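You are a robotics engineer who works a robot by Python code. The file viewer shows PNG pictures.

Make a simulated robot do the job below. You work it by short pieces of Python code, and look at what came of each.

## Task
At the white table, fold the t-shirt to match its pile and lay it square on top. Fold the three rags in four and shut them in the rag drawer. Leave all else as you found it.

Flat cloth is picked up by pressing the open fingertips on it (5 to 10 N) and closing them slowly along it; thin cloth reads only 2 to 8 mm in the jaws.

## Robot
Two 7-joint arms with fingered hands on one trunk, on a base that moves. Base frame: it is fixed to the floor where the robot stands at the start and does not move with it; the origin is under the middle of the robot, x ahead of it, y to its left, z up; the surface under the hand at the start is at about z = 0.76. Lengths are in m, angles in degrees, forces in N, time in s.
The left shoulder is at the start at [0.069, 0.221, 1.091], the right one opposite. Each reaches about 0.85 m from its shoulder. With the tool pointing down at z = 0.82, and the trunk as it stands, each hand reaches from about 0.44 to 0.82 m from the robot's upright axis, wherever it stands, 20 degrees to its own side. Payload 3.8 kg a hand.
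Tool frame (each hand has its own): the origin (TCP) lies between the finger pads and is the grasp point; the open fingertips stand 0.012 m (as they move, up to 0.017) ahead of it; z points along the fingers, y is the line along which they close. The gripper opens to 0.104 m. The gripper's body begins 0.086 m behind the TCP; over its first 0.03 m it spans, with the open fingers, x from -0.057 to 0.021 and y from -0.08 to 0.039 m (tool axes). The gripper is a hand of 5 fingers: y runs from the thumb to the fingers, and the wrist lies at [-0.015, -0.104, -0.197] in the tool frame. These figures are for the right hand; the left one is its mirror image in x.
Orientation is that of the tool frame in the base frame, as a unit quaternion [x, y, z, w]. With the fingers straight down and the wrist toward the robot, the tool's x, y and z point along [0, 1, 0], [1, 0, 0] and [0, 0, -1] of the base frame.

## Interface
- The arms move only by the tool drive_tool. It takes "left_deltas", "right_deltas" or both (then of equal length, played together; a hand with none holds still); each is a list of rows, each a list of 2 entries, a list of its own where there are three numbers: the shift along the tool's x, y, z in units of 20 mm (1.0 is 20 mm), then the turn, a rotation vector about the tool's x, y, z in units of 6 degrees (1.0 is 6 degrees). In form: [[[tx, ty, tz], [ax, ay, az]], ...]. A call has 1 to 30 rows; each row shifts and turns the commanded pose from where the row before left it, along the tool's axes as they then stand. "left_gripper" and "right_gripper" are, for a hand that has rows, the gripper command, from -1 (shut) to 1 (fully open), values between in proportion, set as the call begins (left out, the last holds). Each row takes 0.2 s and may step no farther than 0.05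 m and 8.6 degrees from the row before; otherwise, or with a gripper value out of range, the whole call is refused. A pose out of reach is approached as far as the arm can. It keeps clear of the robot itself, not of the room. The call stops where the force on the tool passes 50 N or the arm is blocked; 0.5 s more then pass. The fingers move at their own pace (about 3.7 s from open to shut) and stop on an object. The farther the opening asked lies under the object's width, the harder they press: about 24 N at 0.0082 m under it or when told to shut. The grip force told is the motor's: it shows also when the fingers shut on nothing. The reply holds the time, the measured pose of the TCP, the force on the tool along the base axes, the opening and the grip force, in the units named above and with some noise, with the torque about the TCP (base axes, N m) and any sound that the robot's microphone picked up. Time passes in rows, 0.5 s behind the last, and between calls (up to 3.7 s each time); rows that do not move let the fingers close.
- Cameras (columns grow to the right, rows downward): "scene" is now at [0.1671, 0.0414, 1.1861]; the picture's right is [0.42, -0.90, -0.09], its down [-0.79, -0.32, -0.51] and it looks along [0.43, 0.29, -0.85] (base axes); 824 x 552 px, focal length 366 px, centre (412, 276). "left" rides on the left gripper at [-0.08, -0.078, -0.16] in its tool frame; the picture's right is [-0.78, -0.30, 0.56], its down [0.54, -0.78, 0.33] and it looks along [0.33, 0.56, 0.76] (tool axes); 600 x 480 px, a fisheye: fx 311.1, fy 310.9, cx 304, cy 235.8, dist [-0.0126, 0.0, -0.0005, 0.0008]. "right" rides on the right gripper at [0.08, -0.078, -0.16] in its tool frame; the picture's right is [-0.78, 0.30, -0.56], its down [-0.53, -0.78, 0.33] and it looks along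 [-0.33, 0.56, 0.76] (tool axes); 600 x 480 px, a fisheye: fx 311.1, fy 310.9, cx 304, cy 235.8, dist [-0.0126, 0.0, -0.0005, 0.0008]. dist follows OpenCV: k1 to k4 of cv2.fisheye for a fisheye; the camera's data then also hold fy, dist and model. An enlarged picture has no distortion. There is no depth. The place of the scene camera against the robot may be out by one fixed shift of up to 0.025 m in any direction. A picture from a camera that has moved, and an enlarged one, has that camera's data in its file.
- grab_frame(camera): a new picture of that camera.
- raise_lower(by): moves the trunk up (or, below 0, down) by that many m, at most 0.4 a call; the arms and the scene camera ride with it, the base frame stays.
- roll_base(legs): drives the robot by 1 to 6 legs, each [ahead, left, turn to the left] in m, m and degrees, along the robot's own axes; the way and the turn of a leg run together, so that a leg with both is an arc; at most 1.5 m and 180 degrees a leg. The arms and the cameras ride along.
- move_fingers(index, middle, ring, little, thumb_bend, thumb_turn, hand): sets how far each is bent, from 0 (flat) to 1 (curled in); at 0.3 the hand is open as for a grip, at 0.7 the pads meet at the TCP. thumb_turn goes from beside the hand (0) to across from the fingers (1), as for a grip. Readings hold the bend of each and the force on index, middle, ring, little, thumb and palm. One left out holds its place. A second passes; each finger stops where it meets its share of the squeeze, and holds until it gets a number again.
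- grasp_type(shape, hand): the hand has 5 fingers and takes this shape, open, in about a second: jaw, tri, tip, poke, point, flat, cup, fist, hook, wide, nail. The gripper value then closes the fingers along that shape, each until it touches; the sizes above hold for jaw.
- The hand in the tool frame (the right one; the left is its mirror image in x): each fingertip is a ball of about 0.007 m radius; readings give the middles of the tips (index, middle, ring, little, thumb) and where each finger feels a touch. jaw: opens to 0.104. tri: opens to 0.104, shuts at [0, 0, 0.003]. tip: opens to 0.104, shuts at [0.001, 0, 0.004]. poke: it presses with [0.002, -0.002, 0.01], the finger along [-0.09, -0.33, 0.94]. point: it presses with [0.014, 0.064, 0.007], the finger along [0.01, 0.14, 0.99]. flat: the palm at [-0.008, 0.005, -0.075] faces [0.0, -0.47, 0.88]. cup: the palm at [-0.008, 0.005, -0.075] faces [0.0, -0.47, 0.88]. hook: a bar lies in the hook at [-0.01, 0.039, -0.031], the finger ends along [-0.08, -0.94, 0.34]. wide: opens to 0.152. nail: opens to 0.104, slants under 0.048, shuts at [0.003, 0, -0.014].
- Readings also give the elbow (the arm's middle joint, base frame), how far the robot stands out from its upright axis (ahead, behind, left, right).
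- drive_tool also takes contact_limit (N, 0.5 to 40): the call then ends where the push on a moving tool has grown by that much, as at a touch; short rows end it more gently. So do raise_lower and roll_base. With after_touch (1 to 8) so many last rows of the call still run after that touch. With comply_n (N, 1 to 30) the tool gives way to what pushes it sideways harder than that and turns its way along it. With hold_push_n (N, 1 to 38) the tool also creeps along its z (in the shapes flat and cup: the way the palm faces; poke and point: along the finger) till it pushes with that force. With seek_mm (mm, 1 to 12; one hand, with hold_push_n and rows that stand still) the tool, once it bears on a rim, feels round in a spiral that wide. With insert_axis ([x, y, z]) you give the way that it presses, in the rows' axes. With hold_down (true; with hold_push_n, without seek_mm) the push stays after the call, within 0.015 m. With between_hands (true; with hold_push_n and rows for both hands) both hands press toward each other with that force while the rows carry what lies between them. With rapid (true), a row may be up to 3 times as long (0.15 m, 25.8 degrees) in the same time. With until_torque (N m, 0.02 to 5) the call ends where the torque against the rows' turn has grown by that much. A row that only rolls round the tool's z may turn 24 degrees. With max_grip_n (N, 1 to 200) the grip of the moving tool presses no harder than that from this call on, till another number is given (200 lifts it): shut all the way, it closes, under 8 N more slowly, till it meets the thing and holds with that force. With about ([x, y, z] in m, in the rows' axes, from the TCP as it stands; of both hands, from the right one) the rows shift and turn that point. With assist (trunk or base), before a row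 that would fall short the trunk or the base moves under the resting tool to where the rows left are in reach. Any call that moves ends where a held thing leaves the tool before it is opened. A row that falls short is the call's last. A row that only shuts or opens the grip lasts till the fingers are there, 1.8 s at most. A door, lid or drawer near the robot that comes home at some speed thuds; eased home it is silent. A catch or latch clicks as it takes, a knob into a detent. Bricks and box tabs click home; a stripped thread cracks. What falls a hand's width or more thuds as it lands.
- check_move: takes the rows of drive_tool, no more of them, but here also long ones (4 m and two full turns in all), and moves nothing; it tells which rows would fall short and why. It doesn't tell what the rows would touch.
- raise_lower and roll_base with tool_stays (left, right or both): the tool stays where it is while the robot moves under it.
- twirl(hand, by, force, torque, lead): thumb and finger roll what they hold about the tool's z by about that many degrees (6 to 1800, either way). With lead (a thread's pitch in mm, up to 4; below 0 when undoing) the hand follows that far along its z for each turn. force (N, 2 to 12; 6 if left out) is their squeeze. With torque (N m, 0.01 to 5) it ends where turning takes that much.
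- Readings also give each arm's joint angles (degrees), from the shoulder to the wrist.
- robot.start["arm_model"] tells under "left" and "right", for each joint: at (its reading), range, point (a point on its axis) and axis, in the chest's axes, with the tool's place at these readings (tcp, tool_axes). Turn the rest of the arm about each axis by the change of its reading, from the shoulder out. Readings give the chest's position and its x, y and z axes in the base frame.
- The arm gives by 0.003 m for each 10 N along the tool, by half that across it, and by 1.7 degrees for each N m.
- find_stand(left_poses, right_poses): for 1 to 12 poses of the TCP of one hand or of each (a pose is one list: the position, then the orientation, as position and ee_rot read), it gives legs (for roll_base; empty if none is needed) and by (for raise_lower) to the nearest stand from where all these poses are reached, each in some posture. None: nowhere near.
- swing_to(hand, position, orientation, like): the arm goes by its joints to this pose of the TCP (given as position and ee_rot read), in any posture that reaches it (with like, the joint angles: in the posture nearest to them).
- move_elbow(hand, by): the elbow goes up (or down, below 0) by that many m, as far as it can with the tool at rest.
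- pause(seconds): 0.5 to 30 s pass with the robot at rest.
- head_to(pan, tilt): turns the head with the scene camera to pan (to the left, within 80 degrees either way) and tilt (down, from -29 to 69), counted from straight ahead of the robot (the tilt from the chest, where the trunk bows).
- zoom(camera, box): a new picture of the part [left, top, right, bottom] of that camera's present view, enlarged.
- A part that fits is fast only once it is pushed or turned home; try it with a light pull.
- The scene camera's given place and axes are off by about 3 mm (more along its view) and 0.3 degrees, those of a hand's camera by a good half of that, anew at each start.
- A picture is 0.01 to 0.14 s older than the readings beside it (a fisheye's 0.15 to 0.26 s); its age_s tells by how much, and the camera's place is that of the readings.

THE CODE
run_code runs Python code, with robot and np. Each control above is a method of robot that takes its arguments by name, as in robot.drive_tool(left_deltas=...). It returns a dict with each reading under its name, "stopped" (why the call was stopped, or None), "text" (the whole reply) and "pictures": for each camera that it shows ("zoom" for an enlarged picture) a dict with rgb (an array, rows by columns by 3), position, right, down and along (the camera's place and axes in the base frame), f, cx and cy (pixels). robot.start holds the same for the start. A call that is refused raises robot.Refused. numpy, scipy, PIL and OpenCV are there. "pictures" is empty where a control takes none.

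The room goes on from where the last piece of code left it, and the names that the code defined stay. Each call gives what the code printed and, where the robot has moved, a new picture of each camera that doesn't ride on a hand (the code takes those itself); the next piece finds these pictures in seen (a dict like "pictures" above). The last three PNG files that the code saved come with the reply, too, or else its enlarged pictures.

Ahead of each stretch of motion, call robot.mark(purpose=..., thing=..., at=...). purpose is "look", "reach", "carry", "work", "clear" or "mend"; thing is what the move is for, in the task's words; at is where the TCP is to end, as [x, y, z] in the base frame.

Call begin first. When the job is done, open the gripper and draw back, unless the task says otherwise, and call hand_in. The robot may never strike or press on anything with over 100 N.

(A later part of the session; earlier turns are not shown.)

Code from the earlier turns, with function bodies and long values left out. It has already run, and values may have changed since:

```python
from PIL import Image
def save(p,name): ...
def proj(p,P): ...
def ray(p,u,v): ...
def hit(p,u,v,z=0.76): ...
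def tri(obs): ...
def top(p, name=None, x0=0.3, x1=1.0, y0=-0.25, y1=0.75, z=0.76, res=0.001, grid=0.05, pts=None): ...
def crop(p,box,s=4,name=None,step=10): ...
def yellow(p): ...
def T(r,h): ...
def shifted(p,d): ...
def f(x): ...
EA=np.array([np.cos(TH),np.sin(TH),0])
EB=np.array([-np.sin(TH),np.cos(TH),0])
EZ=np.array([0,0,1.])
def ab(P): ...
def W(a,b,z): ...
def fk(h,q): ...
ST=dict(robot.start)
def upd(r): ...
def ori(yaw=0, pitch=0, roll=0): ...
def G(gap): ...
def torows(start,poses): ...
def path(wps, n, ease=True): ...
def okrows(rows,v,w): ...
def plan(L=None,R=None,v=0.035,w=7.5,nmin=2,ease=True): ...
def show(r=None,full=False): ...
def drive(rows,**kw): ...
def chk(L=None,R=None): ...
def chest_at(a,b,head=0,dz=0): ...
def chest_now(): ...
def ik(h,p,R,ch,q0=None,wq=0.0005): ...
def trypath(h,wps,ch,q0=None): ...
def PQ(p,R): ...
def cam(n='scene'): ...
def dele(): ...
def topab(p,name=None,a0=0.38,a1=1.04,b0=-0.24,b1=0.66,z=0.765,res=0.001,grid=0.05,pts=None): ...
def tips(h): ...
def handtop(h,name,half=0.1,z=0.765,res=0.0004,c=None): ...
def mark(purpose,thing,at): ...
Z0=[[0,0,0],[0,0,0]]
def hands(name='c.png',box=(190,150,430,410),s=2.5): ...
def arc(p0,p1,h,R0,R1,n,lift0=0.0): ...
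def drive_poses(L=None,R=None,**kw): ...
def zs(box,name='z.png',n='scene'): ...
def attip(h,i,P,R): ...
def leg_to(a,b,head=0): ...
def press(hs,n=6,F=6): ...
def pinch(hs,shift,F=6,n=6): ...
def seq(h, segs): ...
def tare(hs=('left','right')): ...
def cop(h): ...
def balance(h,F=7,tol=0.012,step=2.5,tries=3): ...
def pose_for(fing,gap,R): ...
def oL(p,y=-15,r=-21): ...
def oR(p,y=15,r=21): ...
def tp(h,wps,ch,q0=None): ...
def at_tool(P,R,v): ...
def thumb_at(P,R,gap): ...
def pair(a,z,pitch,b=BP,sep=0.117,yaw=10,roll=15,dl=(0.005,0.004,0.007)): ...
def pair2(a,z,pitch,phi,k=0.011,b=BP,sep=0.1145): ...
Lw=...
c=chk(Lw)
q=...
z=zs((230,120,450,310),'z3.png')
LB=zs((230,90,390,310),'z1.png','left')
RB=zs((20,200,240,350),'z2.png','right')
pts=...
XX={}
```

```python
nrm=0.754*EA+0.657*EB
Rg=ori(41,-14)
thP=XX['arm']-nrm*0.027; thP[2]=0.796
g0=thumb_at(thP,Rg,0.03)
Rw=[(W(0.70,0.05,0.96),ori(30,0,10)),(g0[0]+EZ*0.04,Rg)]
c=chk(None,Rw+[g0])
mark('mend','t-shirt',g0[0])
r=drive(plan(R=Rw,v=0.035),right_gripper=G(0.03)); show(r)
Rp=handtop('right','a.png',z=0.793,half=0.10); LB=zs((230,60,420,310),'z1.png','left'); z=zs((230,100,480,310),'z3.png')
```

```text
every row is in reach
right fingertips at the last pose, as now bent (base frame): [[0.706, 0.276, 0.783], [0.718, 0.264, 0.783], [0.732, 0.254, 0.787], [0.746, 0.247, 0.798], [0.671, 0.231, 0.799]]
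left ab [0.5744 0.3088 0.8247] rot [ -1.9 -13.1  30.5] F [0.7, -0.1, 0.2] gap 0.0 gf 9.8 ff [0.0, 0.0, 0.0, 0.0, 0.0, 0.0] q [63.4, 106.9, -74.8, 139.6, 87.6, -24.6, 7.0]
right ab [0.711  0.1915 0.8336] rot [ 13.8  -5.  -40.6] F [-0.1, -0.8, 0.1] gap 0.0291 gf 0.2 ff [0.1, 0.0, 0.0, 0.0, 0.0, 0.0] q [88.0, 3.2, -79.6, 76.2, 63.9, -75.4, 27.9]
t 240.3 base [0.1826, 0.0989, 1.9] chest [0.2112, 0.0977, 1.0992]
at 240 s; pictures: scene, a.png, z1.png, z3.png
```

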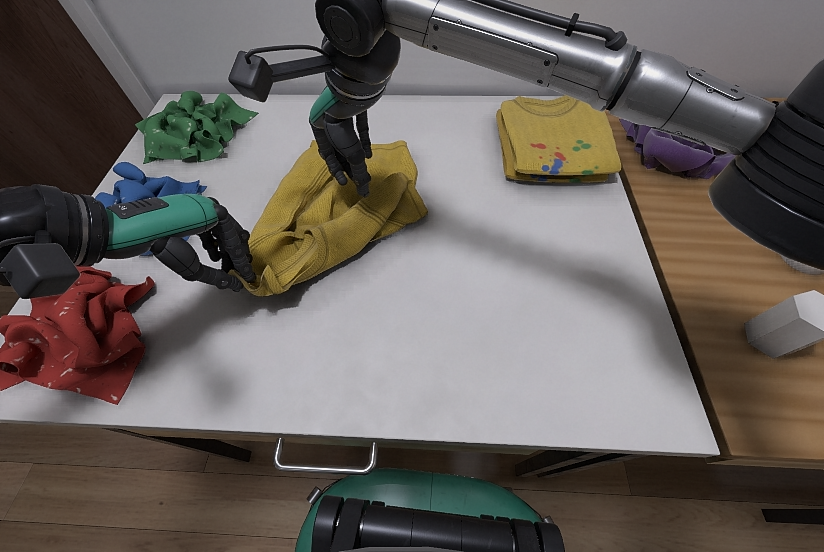

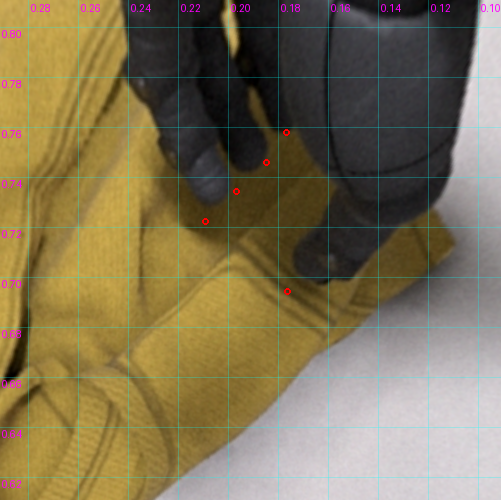

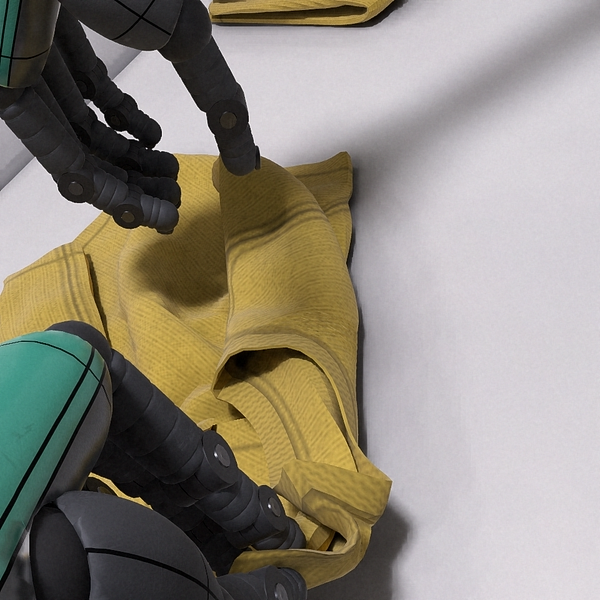

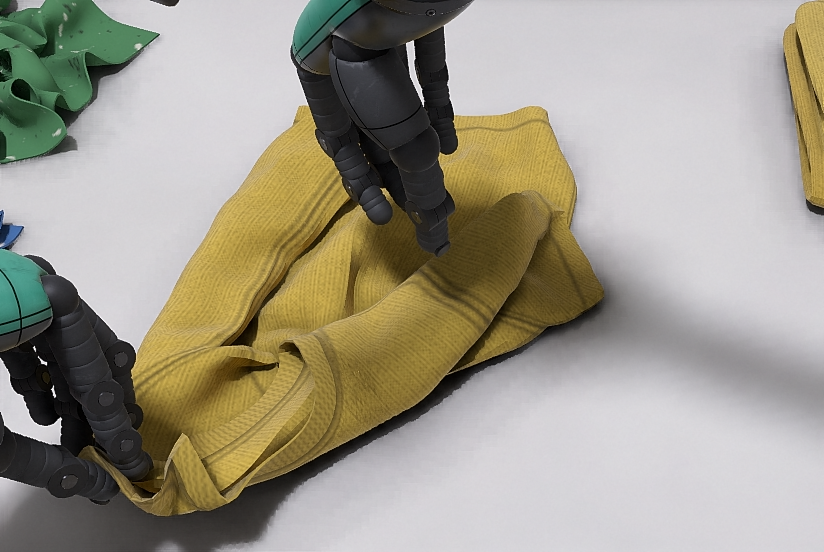

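```python
mark('mend','t-shirt',g0[0])
r=drive(plan(R=[g0],v=0.01))
Ra=[thumb_at(thP+nrm*0.004*min(i/5,1)-EZ*0.002*min(i/5,1),Rg,0.03-0.028*min(i/5,1)) for i in range(1,9)]
r=drive_poses(None,Ra,right_gripper=-1,max_grip_n=10); show(r)
r=drive(plan(R=[(T(ST,'right')[0]+EZ*0.05-nrm*0.02,ori(38,-5))],v=0.014)); show(r)
LB=zs((230,60,420,310),'z1.png','left'); z=zs((230,100,480,310),'z3.png')
```

```text
left ab [0.5745 0.3085 0.8246] rot [ -1.8 -13.   30.5] F [0.6, -0.1, 0.1] gap 0.0 gf 10.1 ff [0.0, 0.0, 0.0, 0.1, 0.0, 0.1] q [63.4, 106.8, -74.8, 139.6, 87.5, -24.5, 7.0]
right ab [0.7046 0.1843 0.7951] rot [ 13.5  -4.9 -40.7] F [0.1, -0.4, 0.1] gap 0.0 gf 10.3 ff [0.0, 0.1, 0.1, 0.1, 0.0, 0.1] q [84.9, 5.1, -82.6, 78.0, 61.4, -71.8, 29.0]
t 243.8 base [0.1826, 0.0989, 1.9] chest [0.2112, 0.0974, 1.0994]
left ab [0.5745 0.3085 0.8246] rot [ -1.8 -13.   30.5] F [0.5, -0.1, 0.2] gap 0.0 gf 10.0 ff [0.1, 0.0, 0.0, 0.0, 0.0, 0.1] q [63.4, 106.8, -74.8, 139.6, 87.6, -24.5, 7.0]
right ab [0.6901 0.1715 0.8447] rot [  4.8  -1.7 -38.3] F [0.0, 0.1, -0.5] gap 0.0 gf 9.6 ff [0.1, 0.1, 0.0, 0.1, 0.1, 0.0] q [85.7, 14.2, -79.7, 95.5, 55.1, -72.1, 39.3]
t 245.3 base [0.1826, 0.0989, 1.9] chest [0.2112, 0.0974, 1.0994]
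at 246 s; pictures: scene, z1.png, z3.png
```

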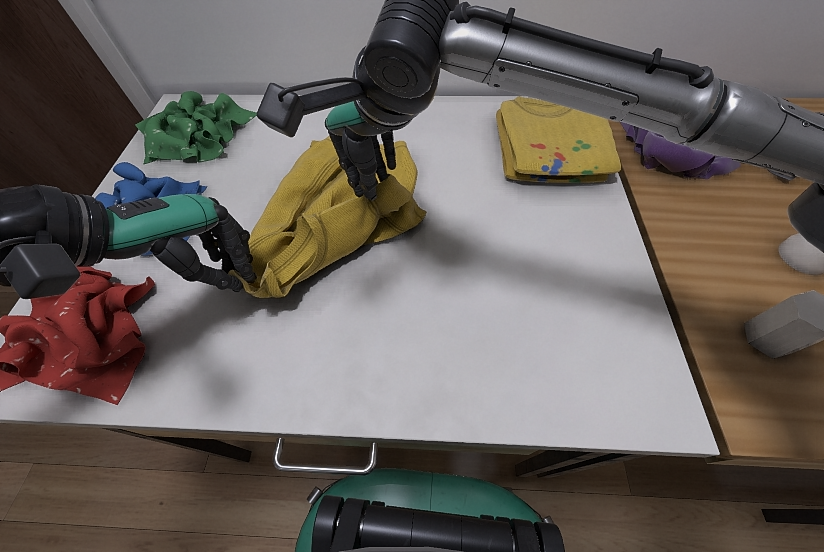

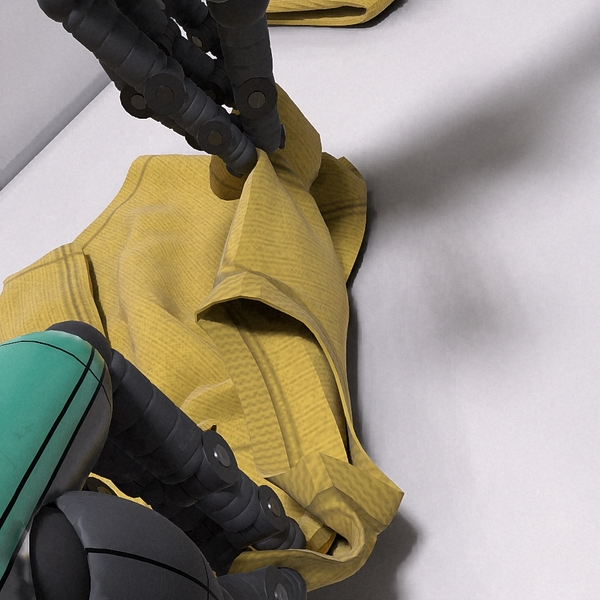

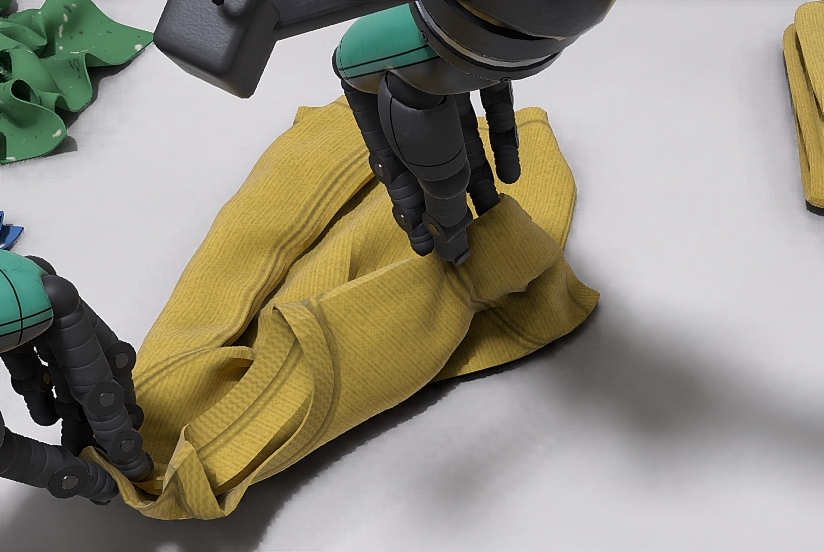

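```python
Lw=[(W(0.62,0.29,0.90),ori(-25,10,-18)),(W(0.73,0.265,1.06),ori(-15,20,-30)),(W(0.84,0.255,1.195),ori(-8,25,-35))]
Rw=[(W(0.655,0.11,0.90),ori(25,5,5)),(W(0.73,0.065,1.05),ori(12,20,12)),(W(0.835,0.045,1.18),ori(8,25,15))]
c=chk(Lw,Rw)
mark('mend','t-shirt',Rw[-1][0])
r=drive(plan(L=Lw,R=Rw,v=0.03))
r=upd(robot.head_to(pan=6,tilt=28)); r=upd(robot.pause(seconds=0.5)); show(r)
LB=cam('left'); Rp=cam('right'); Image.fromarray(np.hstack([LB['rgb'],Rp['rgb']]).astype(np.uint8)).save('c.png'); z=zs((200,0,600,340),'z3.png')
```

```text
every row is in reach
left fingertips at the last pose, as now bent (base frame): [[0.819, 0.322, 1.196], [0.824, 0.335, 1.186], [0.823, 0.352, 1.179], [0.825, 0.371, 1.181], [0.808, 0.328, 1.187]]
right fingertips at the last pose, as now bent (base frame): [[0.828, 0.126, 1.18], [0.836, 0.109, 1.175], [0.836, 0.091, 1.172], [0.838, 0.073, 1.182], [0.822, 0.115, 1.173]]
left ab [0.8415 0.2565 1.1943] rot [-21.7 -36.2  14.9] F [0.7, -0.2, -0.1] gap 0.0 gf 10.1 ff [0.0, 0.0, 0.0, 0.0, 0.1, 0.1] q [97.7, 57.5, -50.6, 88.7, 91.4, -55.9, 29.5]
right ab [0.8346 0.0438 1.1798] rot [-24.   16.4 -10.7] F [0.2, 1.5, -0.7] gap 0.0 gf 10.4 ff [0.1, 0.0, 0.0, 0.0, 0.1, 0.0] q [104.3, 26.2, -57.2, 88.5, 54.7, -70.9, 49.1]
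t 252.8 base [0.1826, 0.0989, 1.9] chest [0.2107, 0.0971, 1.1007]
at 253 s; pictures: scene, c.png, z3.png
```

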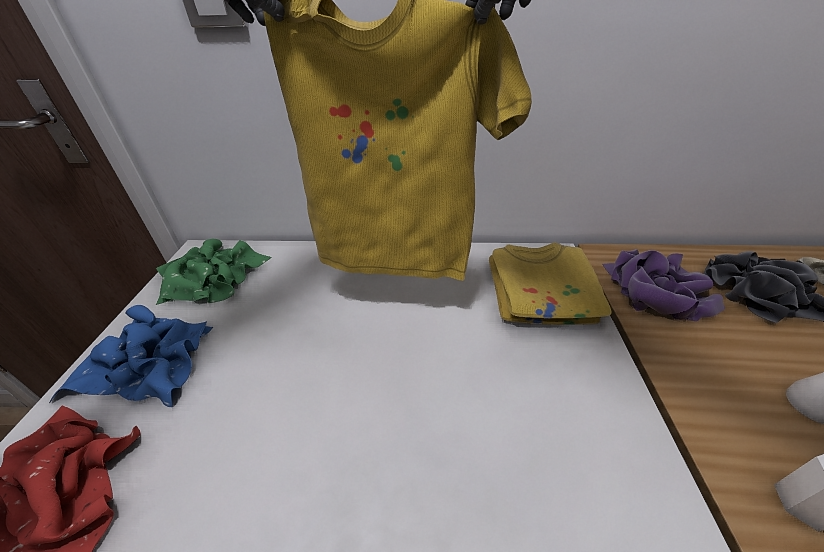

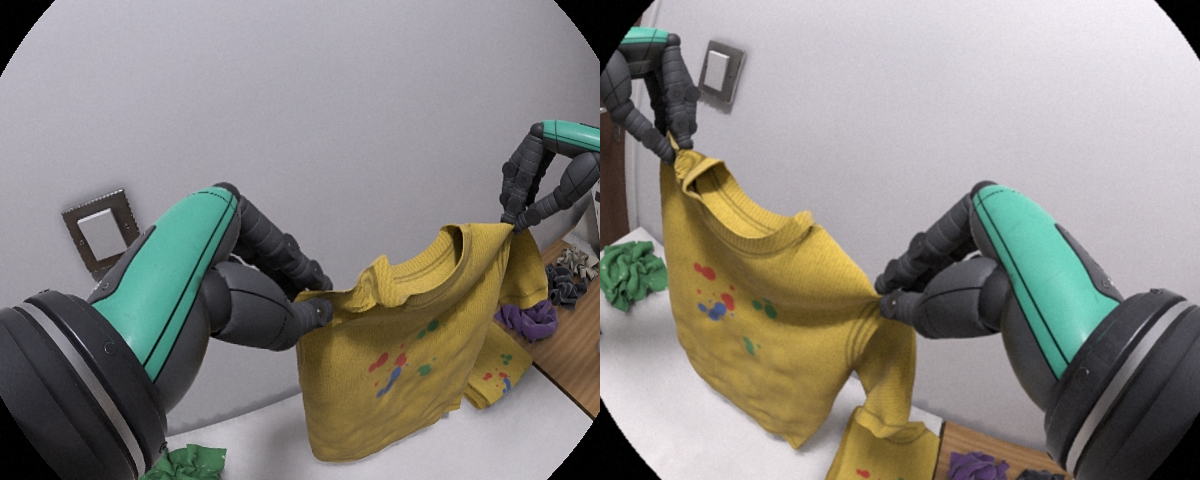

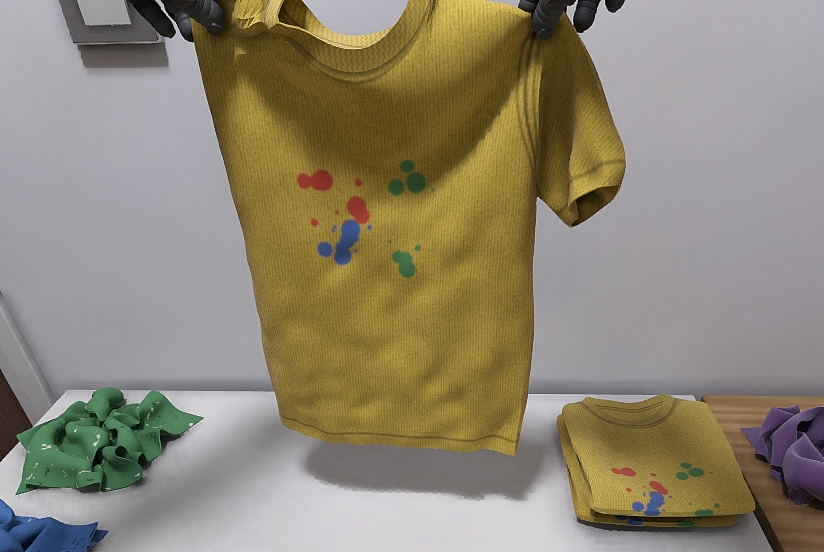

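```python
LB=zs((280,200,480,380),'z1.png','left'); RB=zs((50,120,190,260),'z2.png','right'); z=zs((250,0,370,80),'z3.png')
```

```text
at 253 s; pictures: z1.png, z2.png, z3.png
```

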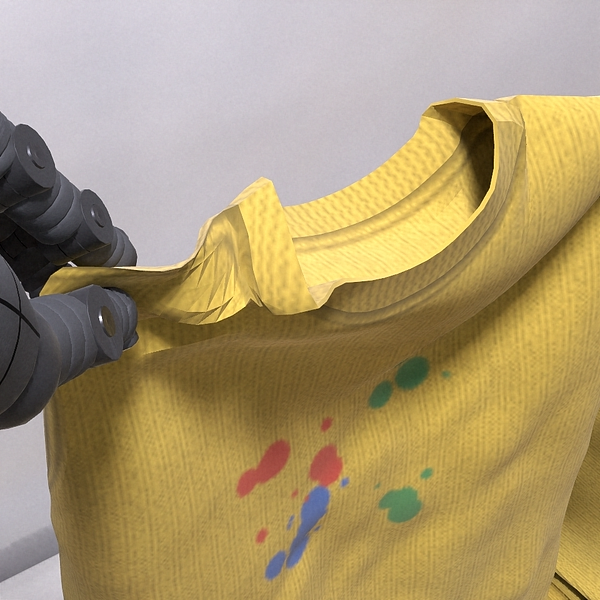

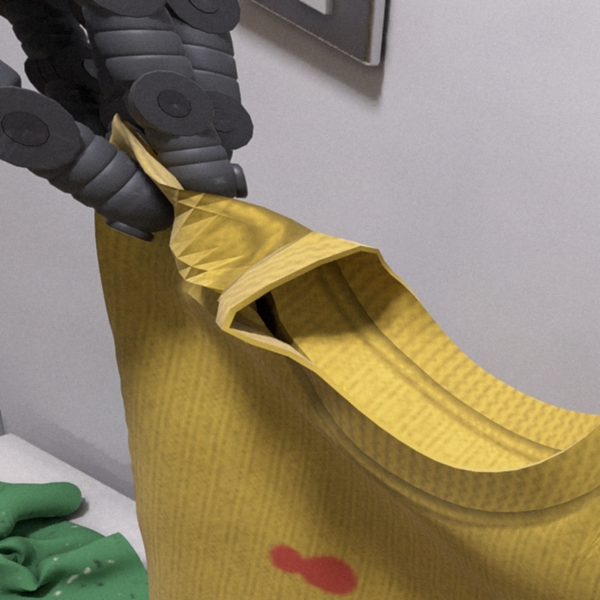

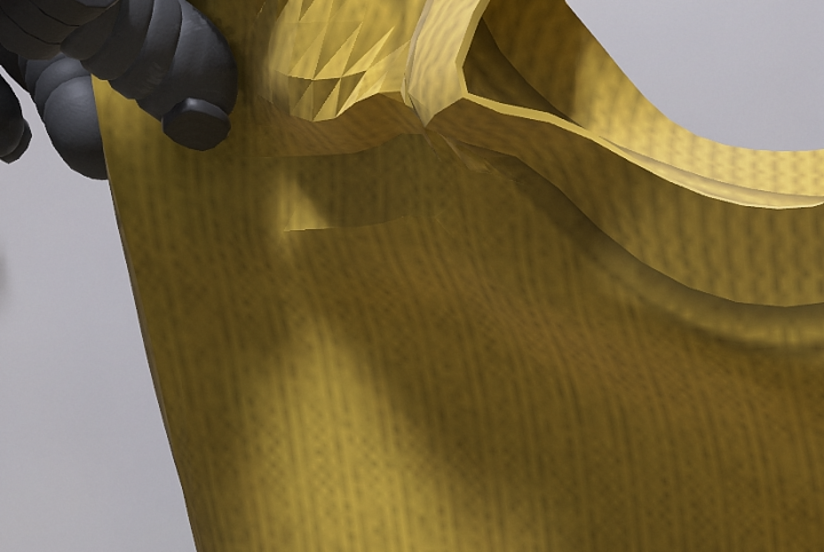

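```python
def pr(a,z,p,yw,rl,rr,bl=0.240,br=0.022): return (W(a+0.006,bl,z+0.012),ori(-yw,p,-rl)),(W(a,br,z),ori(yw,p,rr))
ws=[pr(0.90,1.165,28,8,36,15),pr(0.915,1.125,25,8,36,15),pr(0.86,1.09,18,10,36,15),pr(0.76,1.0,10,14,34,16),pr(0.66,0.905,5,20,31,18),pr(0.585,0.835,3,25,28,18),pr(0.548,0.80,3,28,25,18)]
c=chk([w[0] for w in ws],[w[1] for w in ws]); print(tp('left',[w[0] for w in ws],chest_now()),tp('right',[w[1] for w in ws],chest_now()))
if 'every row' in c['text']:
    mark('mend','t-shirt',ws[-1][1][0])
    r=drive(plan(L=[w[0] for w in ws],R=[w[1] for w in ws],v=0.028))
    r=upd(robot.head_to(pan=6,tilt=48)); show(r); print(ab(ST['left_elbow']),ab(ST['right_elbow']))
    LB=cam('left'); Rp=cam('right'); Image.fromarray(np.hstack([LB['rgb'],Rp['rgb']]).astype(np.uint8)).save('c.png'); z=zs((200,60,640,400),'z3.png')
```

```text
every row is in reach
left fingertips at the last pose, as now bent (base frame): [[0.532, 0.28, 0.811], [0.538, 0.294, 0.803], [0.541, 0.312, 0.8], [0.55, 0.329, 0.804], [0.521, 0.291, 0.807]]
right fingertips at the last pose, as now bent (base frame): [[0.54, 0.078, 0.799], [0.552, 0.064, 0.793], [0.558, 0.047, 0.791], [0.569, 0.033, 0.8], [0.536, 0.065, 0.796]]
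['0/74', '0/71', '0/84', '0/107', '0/125', '0/135', '0/140'] ['0/75', '0/72', '0/84', '0/108', '0/126', '0/136', '0/140']
left ab [0.5535 0.2405 0.8125] rot [  3.3 -25.2  28.5] F [0.4, -0.6, 0.2] gap 0.0 gf 9.6 ff [0.0, 0.1, 0.0, 0.1, 0.0, 0.1] q [54.7, 98.5, -70.2, 140.2, 85.3, -22.6, 19.3]
right ab [0.5464 0.0211 0.8011] rot [  1.7  18.8 -28.4] F [0.5, 0.3, 0.3] gap 0.0 gf 10.1 ff [0.1, 0.1, 0.0, 0.0, 0.0, 0.1] q [56.8, 63.7, -70.7, 140.6, 43.0, -50.6, 54.4]
t 260.6 base [0.1826, 0.0989, 1.9] chest [0.2111, 0.0971, 1.0996]
[0.2824641  0.58962533 1.11      ] [ 0.34748558 -0.39970637  0.989     ]
at 261 s; pictures: scene, c.png, z3.png
```

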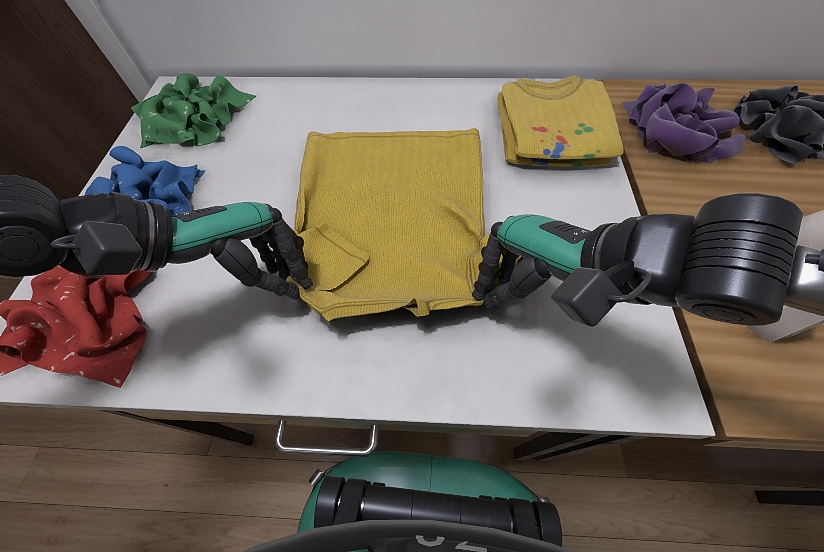

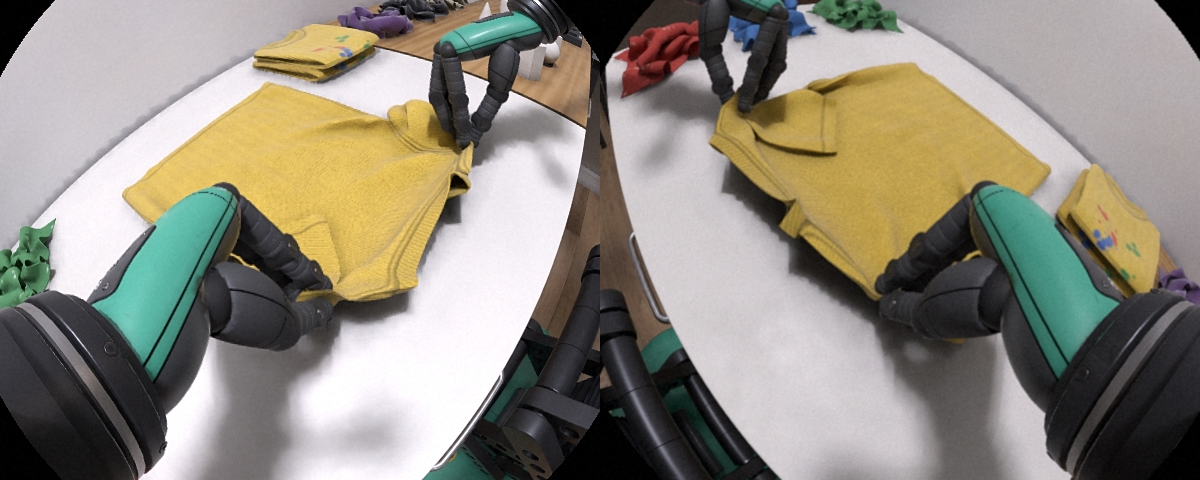

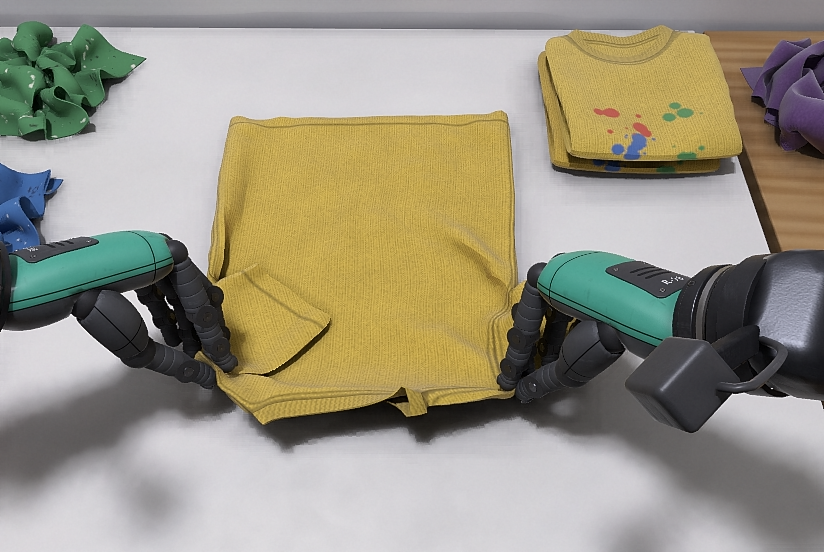

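```python
mark('clear','t-shirt',W(0.60,-0.12,0.88))
pl,Rl=T(ST,'left'); prr,Rr=T(ST,'right')
r=drive(plan(L=[(pl-EZ*0.014+EB*0.004,Rl)],R=[(prr-EZ*0.012-EB*0.004,Rr)],nmin=6,ease=False),left_gripper=G(0.035),right_gripper=G(0.035))
pl,Rl=T(ST,'left'); prr,Rr=T(ST,'right')
Lw=[(pl+EB*0.012+EZ*0.02-EA*0.004,Rl),(pl+EB*0.03+EZ*0.06+EA*0.01,Rl),(W(0.62,0.36,0.91),ori(-50,5,-10))]
Rw=[(prr-EB*0.012+EZ*0.02-EA*0.004,Rr),(prr-EB*0.03+EZ*0.06+EA*0.01,Rr),(W(0.62,-0.13,0.90),ori(50,5,8))]
c=chk(Lw,Rw)
r=drive(plan(L=Lw,R=Rw,v=0.02)); show(r)
LB=cam('left'); Rp=cam('right'); Image.fromarray(np.hstack([LB['rgb'],Rp['rgb']]).astype(np.uint8)).save('c.png'); z=zs((220,100,620,400),'z3.png')
topab(z,'a.png',0.44,0.94,-0.14,0.38,z=0.765,res=0.0006,grid=0.02)
```

```text
every row is in reach
left fingertips at the last pose, as now bent (base frame): [[0.599, 0.39, 0.91], [0.61, 0.403, 0.907], [0.623, 0.415, 0.908], [0.636, 0.426, 0.917], [0.567, 0.431, 0.905]]
right fingertips at the last pose, as now bent (base frame): [[0.637, -0.051, 0.9], [0.651, -0.06, 0.898], [0.665, -0.07, 0.899], [0.68, -0.079, 0.909], [0.613, -0.096, 0.896]]
left ab [0.6195 0.3599 0.9114] rot [ -0.2 -11.6  50.2] F [0.0, -0.3, 0.2] gap 0.0338 gf 0.0 ff [0.0, 0.0, 0.0, 0.1, 0.0, 0.1] q [72.3, 100.6, -63.0, 120.2, 124.7, -53.7, -34.5]
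right ab [ 0.6197 -0.129   0.9009] rot [ -1.4   9.7 -50.3] F [0.1, 0.4, -0.2] gap 0.034 gf 0.0 ff [0.0, 0.0, 0.0, 0.0, 0.0, 0.0] q [70.4, 80.4, -58.2, 124.0, 103.5, -53.7, -14.1]
t 265.2 base [0.1826, 0.0989, 1.9] chest [0.2111, 0.097, 1.0995]
at 265 s; pictures: scene, c.png, z3.png, a.png
```

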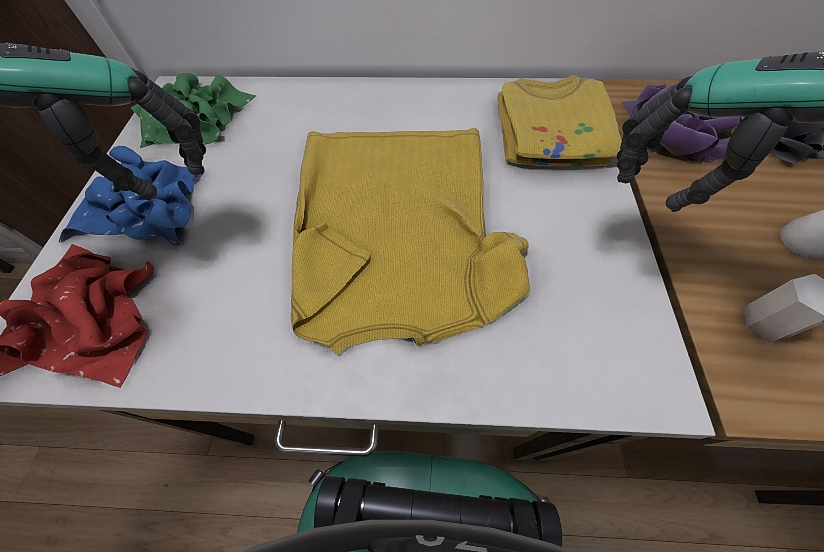

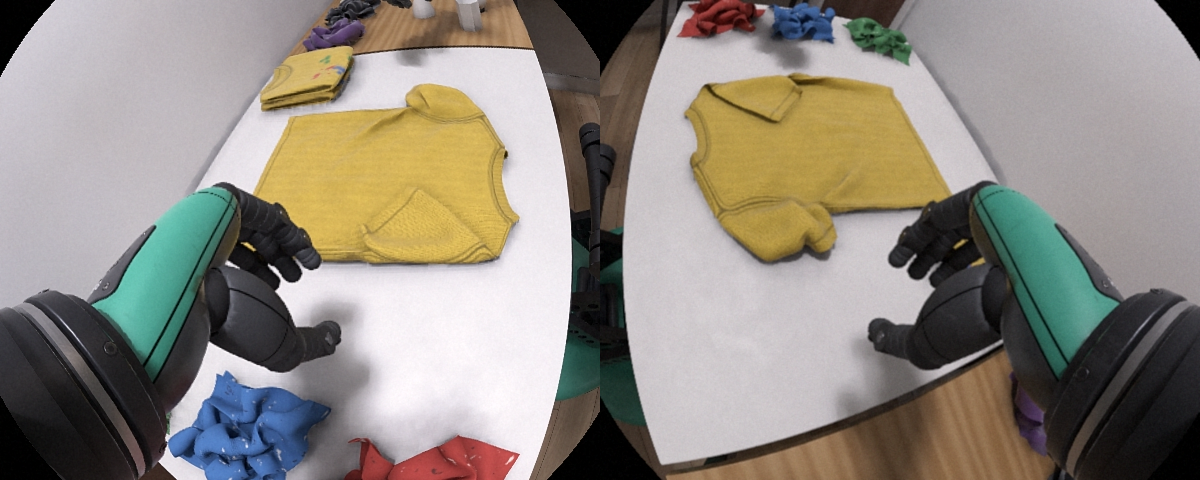

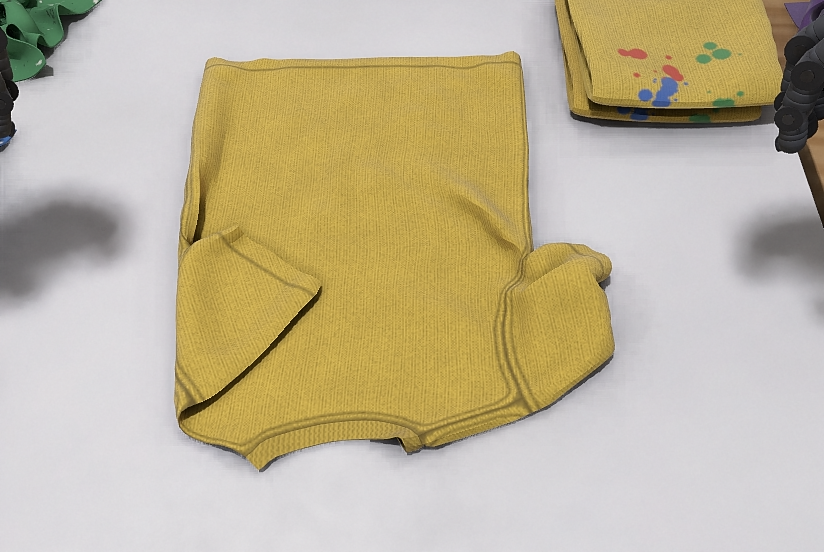

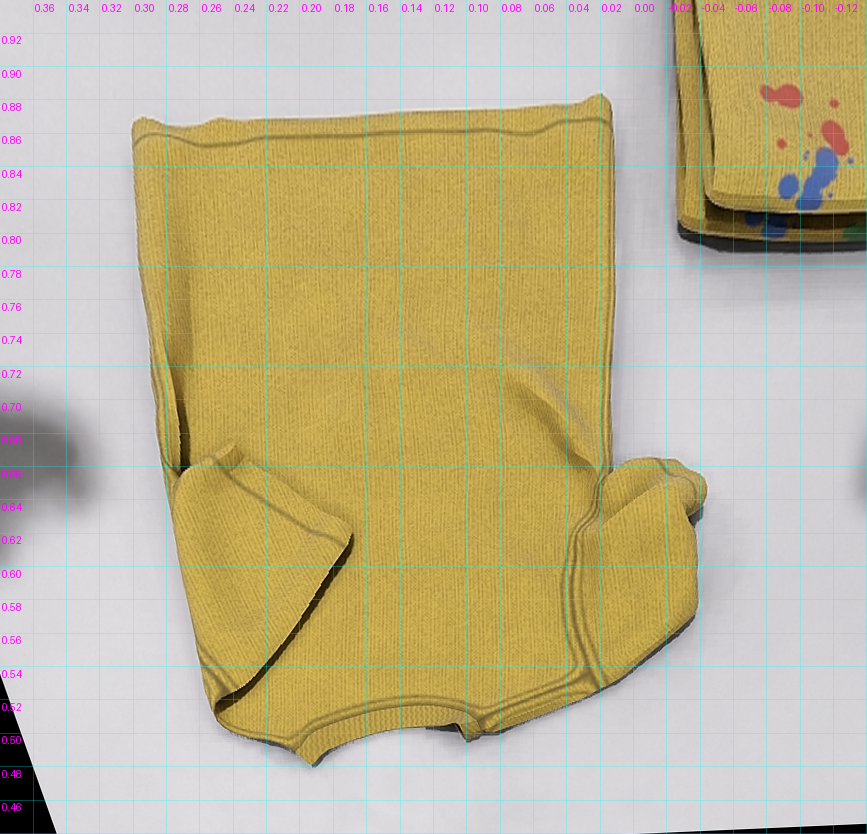

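```python
Lw=[(W(0.76,0.33,0.87),ori(-70,2,-4)),(W(0.846,0.283,0.81),ori(-86))]
Rw=[(W(0.615,0.05,0.87),ori(75,0,4)),(W(0.611,0.182,0.812),ori(92,-4))]
c=chk(Lw+[(W(0.846,0.283,0.777),ori(-86)),(W(0.846,0.18,0.79),ori(-86,15))],Rw+[(W(0.611,0.182,0.775),ori(92,-4)),(W(0.575,0.10,0.79),ori(92,0))])
mark('reach','t-shirt',Lw[-1][0])
r=drive(plan(L=Lw,R=Rw,v=0.03),left_gripper=G(0.03),right_gripper=G(0.03)); show(r)
Lp=handtop('left','a.png',z=0.770,half=0.10); Rp=handtop('right','b.png',z=0.768,half=0.10)
Image.fromarray(np.hstack([np.array(Image.open('a.png')),np.array(Image.open('b.png'))])).save('d.png')
Lp,Rp=hands(box=(150,100,600,480),s=1.3)
```

```text
every row is in reach
left fingertips at the last pose, as now bent (base frame): [[0.826, 0.229, 0.792], [0.843, 0.232, 0.792], [0.859, 0.235, 0.796], [0.874, 0.239, 0.808], [0.824, 0.278, 0.78]]
right fingertips at the last pose, as now bent (base frame): [[0.556, 0.172, 0.785], [0.572, 0.175, 0.785], [0.588, 0.177, 0.789], [0.604, 0.181, 0.801], [0.568, 0.123, 0.786]]
left ab [0.8468 0.2838 0.8101] rot [-0.1  0.3 85.9] F [0.3, -0.3, 0.2] gap 0.0304 gf 0.1 ff [0.1, 0.0, 0.0, 0.1, 0.0, 0.0] q [83.7, 33.6, -65.0, 44.3, 105.1, -80.4, -78.7]
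right ab [0.6112 0.1812 0.8102] rot [  3.4  -3.3 -91.8] F [-0.3, 0.2, -0.3] gap 0.0317 gf 0.0 ff [0.1, 0.1, 0.0, 0.0, 0.0, 0.0] q [79.6, 16.4, -78.9, 96.6, 80.0, -65.5, -19.9]
t 268.5 base [0.1826, 0.0989, 1.9] chest [0.2113, 0.0971, 1.0996]
at 268 s; pictures: scene, b.png, d.png, c.png
```

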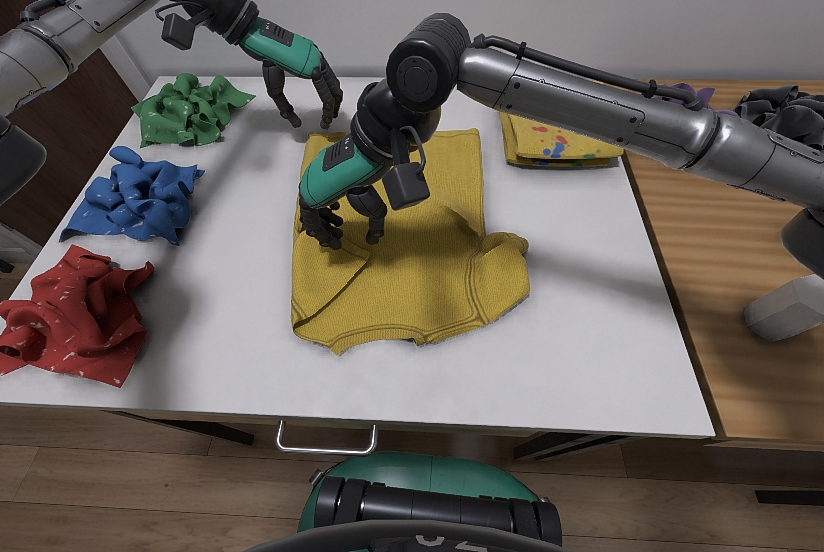

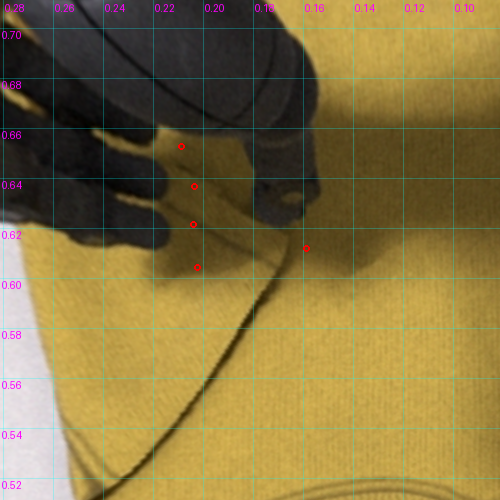

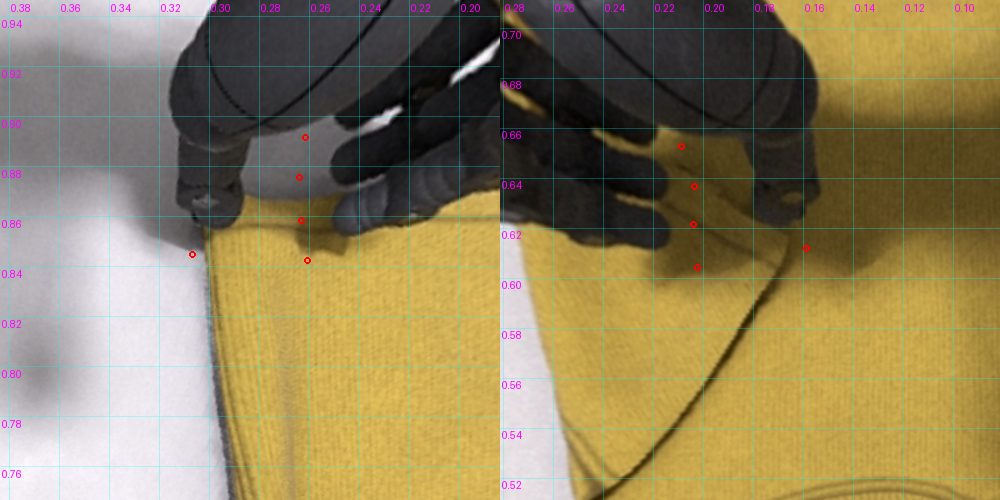

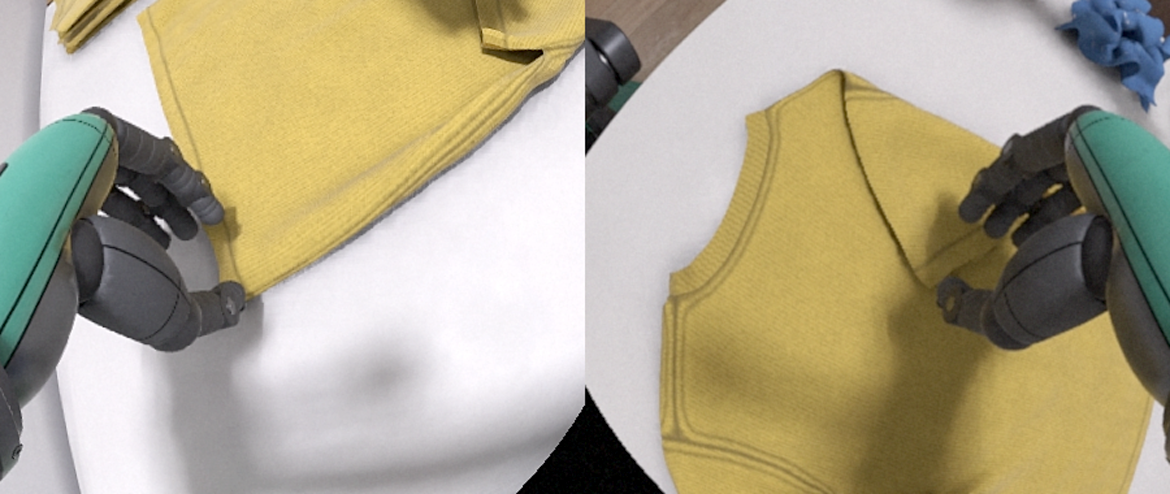

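```python
mark('reach','t-shirt',W(0.846,0.288,0.778))
r=drive(plan(L=[(W(0.846,0.288,0.786),ori(-86,5))],R=[(W(0.611,0.181,0.784),ori(92,-2))],v=0.012))
tare()
r=press(('left','right'),n=7,F=3.5); show(r); print(cop('left'),cop('right'))
mark('work','t-shirt',W(0.846,0.274,0.778))
n=5
lrows=[[[0,0.0135/0.02/n,0],[-1.0/6,0,0]]]*n+[Z0]*3
rrows=[[[0,0.0135/0.02/n,0],[0,0,0]]]*n+[Z0]*3
r=drive(dict(left_deltas=lrows,right_deltas=rrows),hold_push_n=3.5,left_gripper=-1,right_gripper=-1,max_grip_n=10); show(r)
Lp,Rp=hands(box=(200,150,500,420),s=2)
```

```text
left ab [0.8459 0.2877 0.7809] rot [-4.  -3.6 85.9] F [0.2, -0.4, 3.9] gap 0.0283 gf 0.1 ff [0.0, 0.0, 0.1, 0.0, 3.9, 0.1] q [80.2, 31.7, -61.8, 37.6, 108.0, -79.9, -86.1]
right ab [0.6108 0.1807 0.7744] rot [  1.2  -1.7 -91.9] F [0.2, -0.1, 3.3] gap 0.0304 gf 0.0 ff [0.0, 0.0, 0.0, 0.0, 0.1, 0.0] q [75.1, 17.7, -80.0, 95.6, 77.9, -60.6, -23.3]
t 272.1 base [0.1826, 0.0989, 1.9] chest [0.2105, 0.0971, 1.0998]
[-0.0093 -0.0441  3.7533] [0.0078 0.0196 3.4847]
left ab [0.8465 0.2736 0.7811] rot [-8.3 -7.5 85.8] F [-0.6, -0.2, 3.6] gap 0.0 gf 10.1 ff [0.0, 0.0, 0.0, 0.0, 1.5, 0.0] q [78.8, 30.5, -59.0, 35.7, 110.9, -80.1, -88.5]
right ab [0.6104 0.1944 0.7737] rot [  1.3  -1.8 -91.9] F [0.0, 0.2, 2.6] gap 0.0 gf 9.9 ff [0.0, 0.1, 0.0, 0.0, 0.0, 0.1] q [75.2, 15.2, -80.3, 93.7, 77.1, -60.6, -22.6]
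t 274.2 base [0.1826, 0.0989, 1.9] chest [0.2105, 0.0972, 1.0998]
at 274 s; pictures: scene, c.png
```

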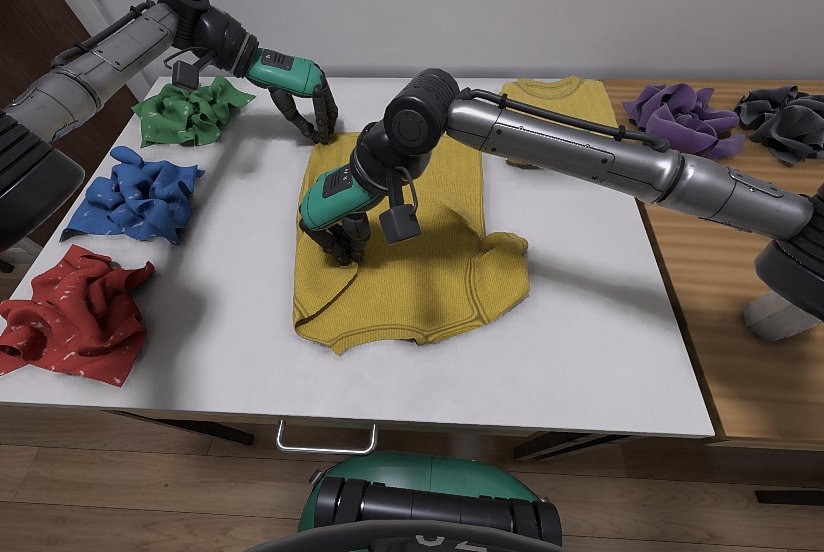

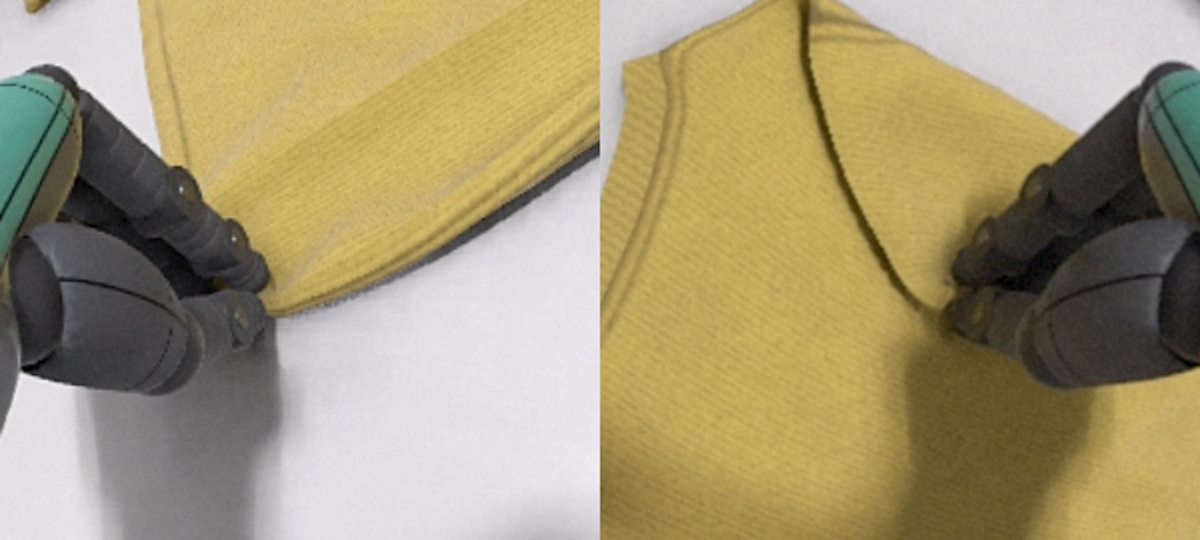

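```python
mark('work','t-shirt',W(0.846,0.262,0.805))
r=drive(plan(L=[(W(0.846,0.266,0.803),ori(-86,5))],R=[(W(0.606,0.186,0.80),ori(92,-2))],v=0.01)); show(r)
Lp,Rp=hands(box=(200,150,500,420),s=2); z=zs((260,90,460,360),'z3.png')
```

```text
left ab [0.8465 0.2665 0.801 ] rot [-4.  -3.7 85.9] F [0.2, -0.4, 0.0] gap 0.0 gf 10.0 ff [0.0, 0.0, 0.1, 0.0, 0.1, 0.1] q [80.7, 32.3, -61.1, 43.0, 106.9, -79.5, -80.9]
right ab [0.6062 0.1858 0.7985] rot [  1.4  -1.7 -91.9] F [0.2, 0.2, -0.1] gap 0.0 gf 10.1 ff [0.1, 0.0, 0.0, 0.1, 0.0, 0.1] q [76.8, 17.1, -78.6, 97.5, 78.3, -63.1, -20.6]
t 275.7 base [0.1826, 0.0989, 1.9] chest [0.2111, 0.0971, 1.0997]
at 276 s; pictures: scene, c.png, z3.png
```

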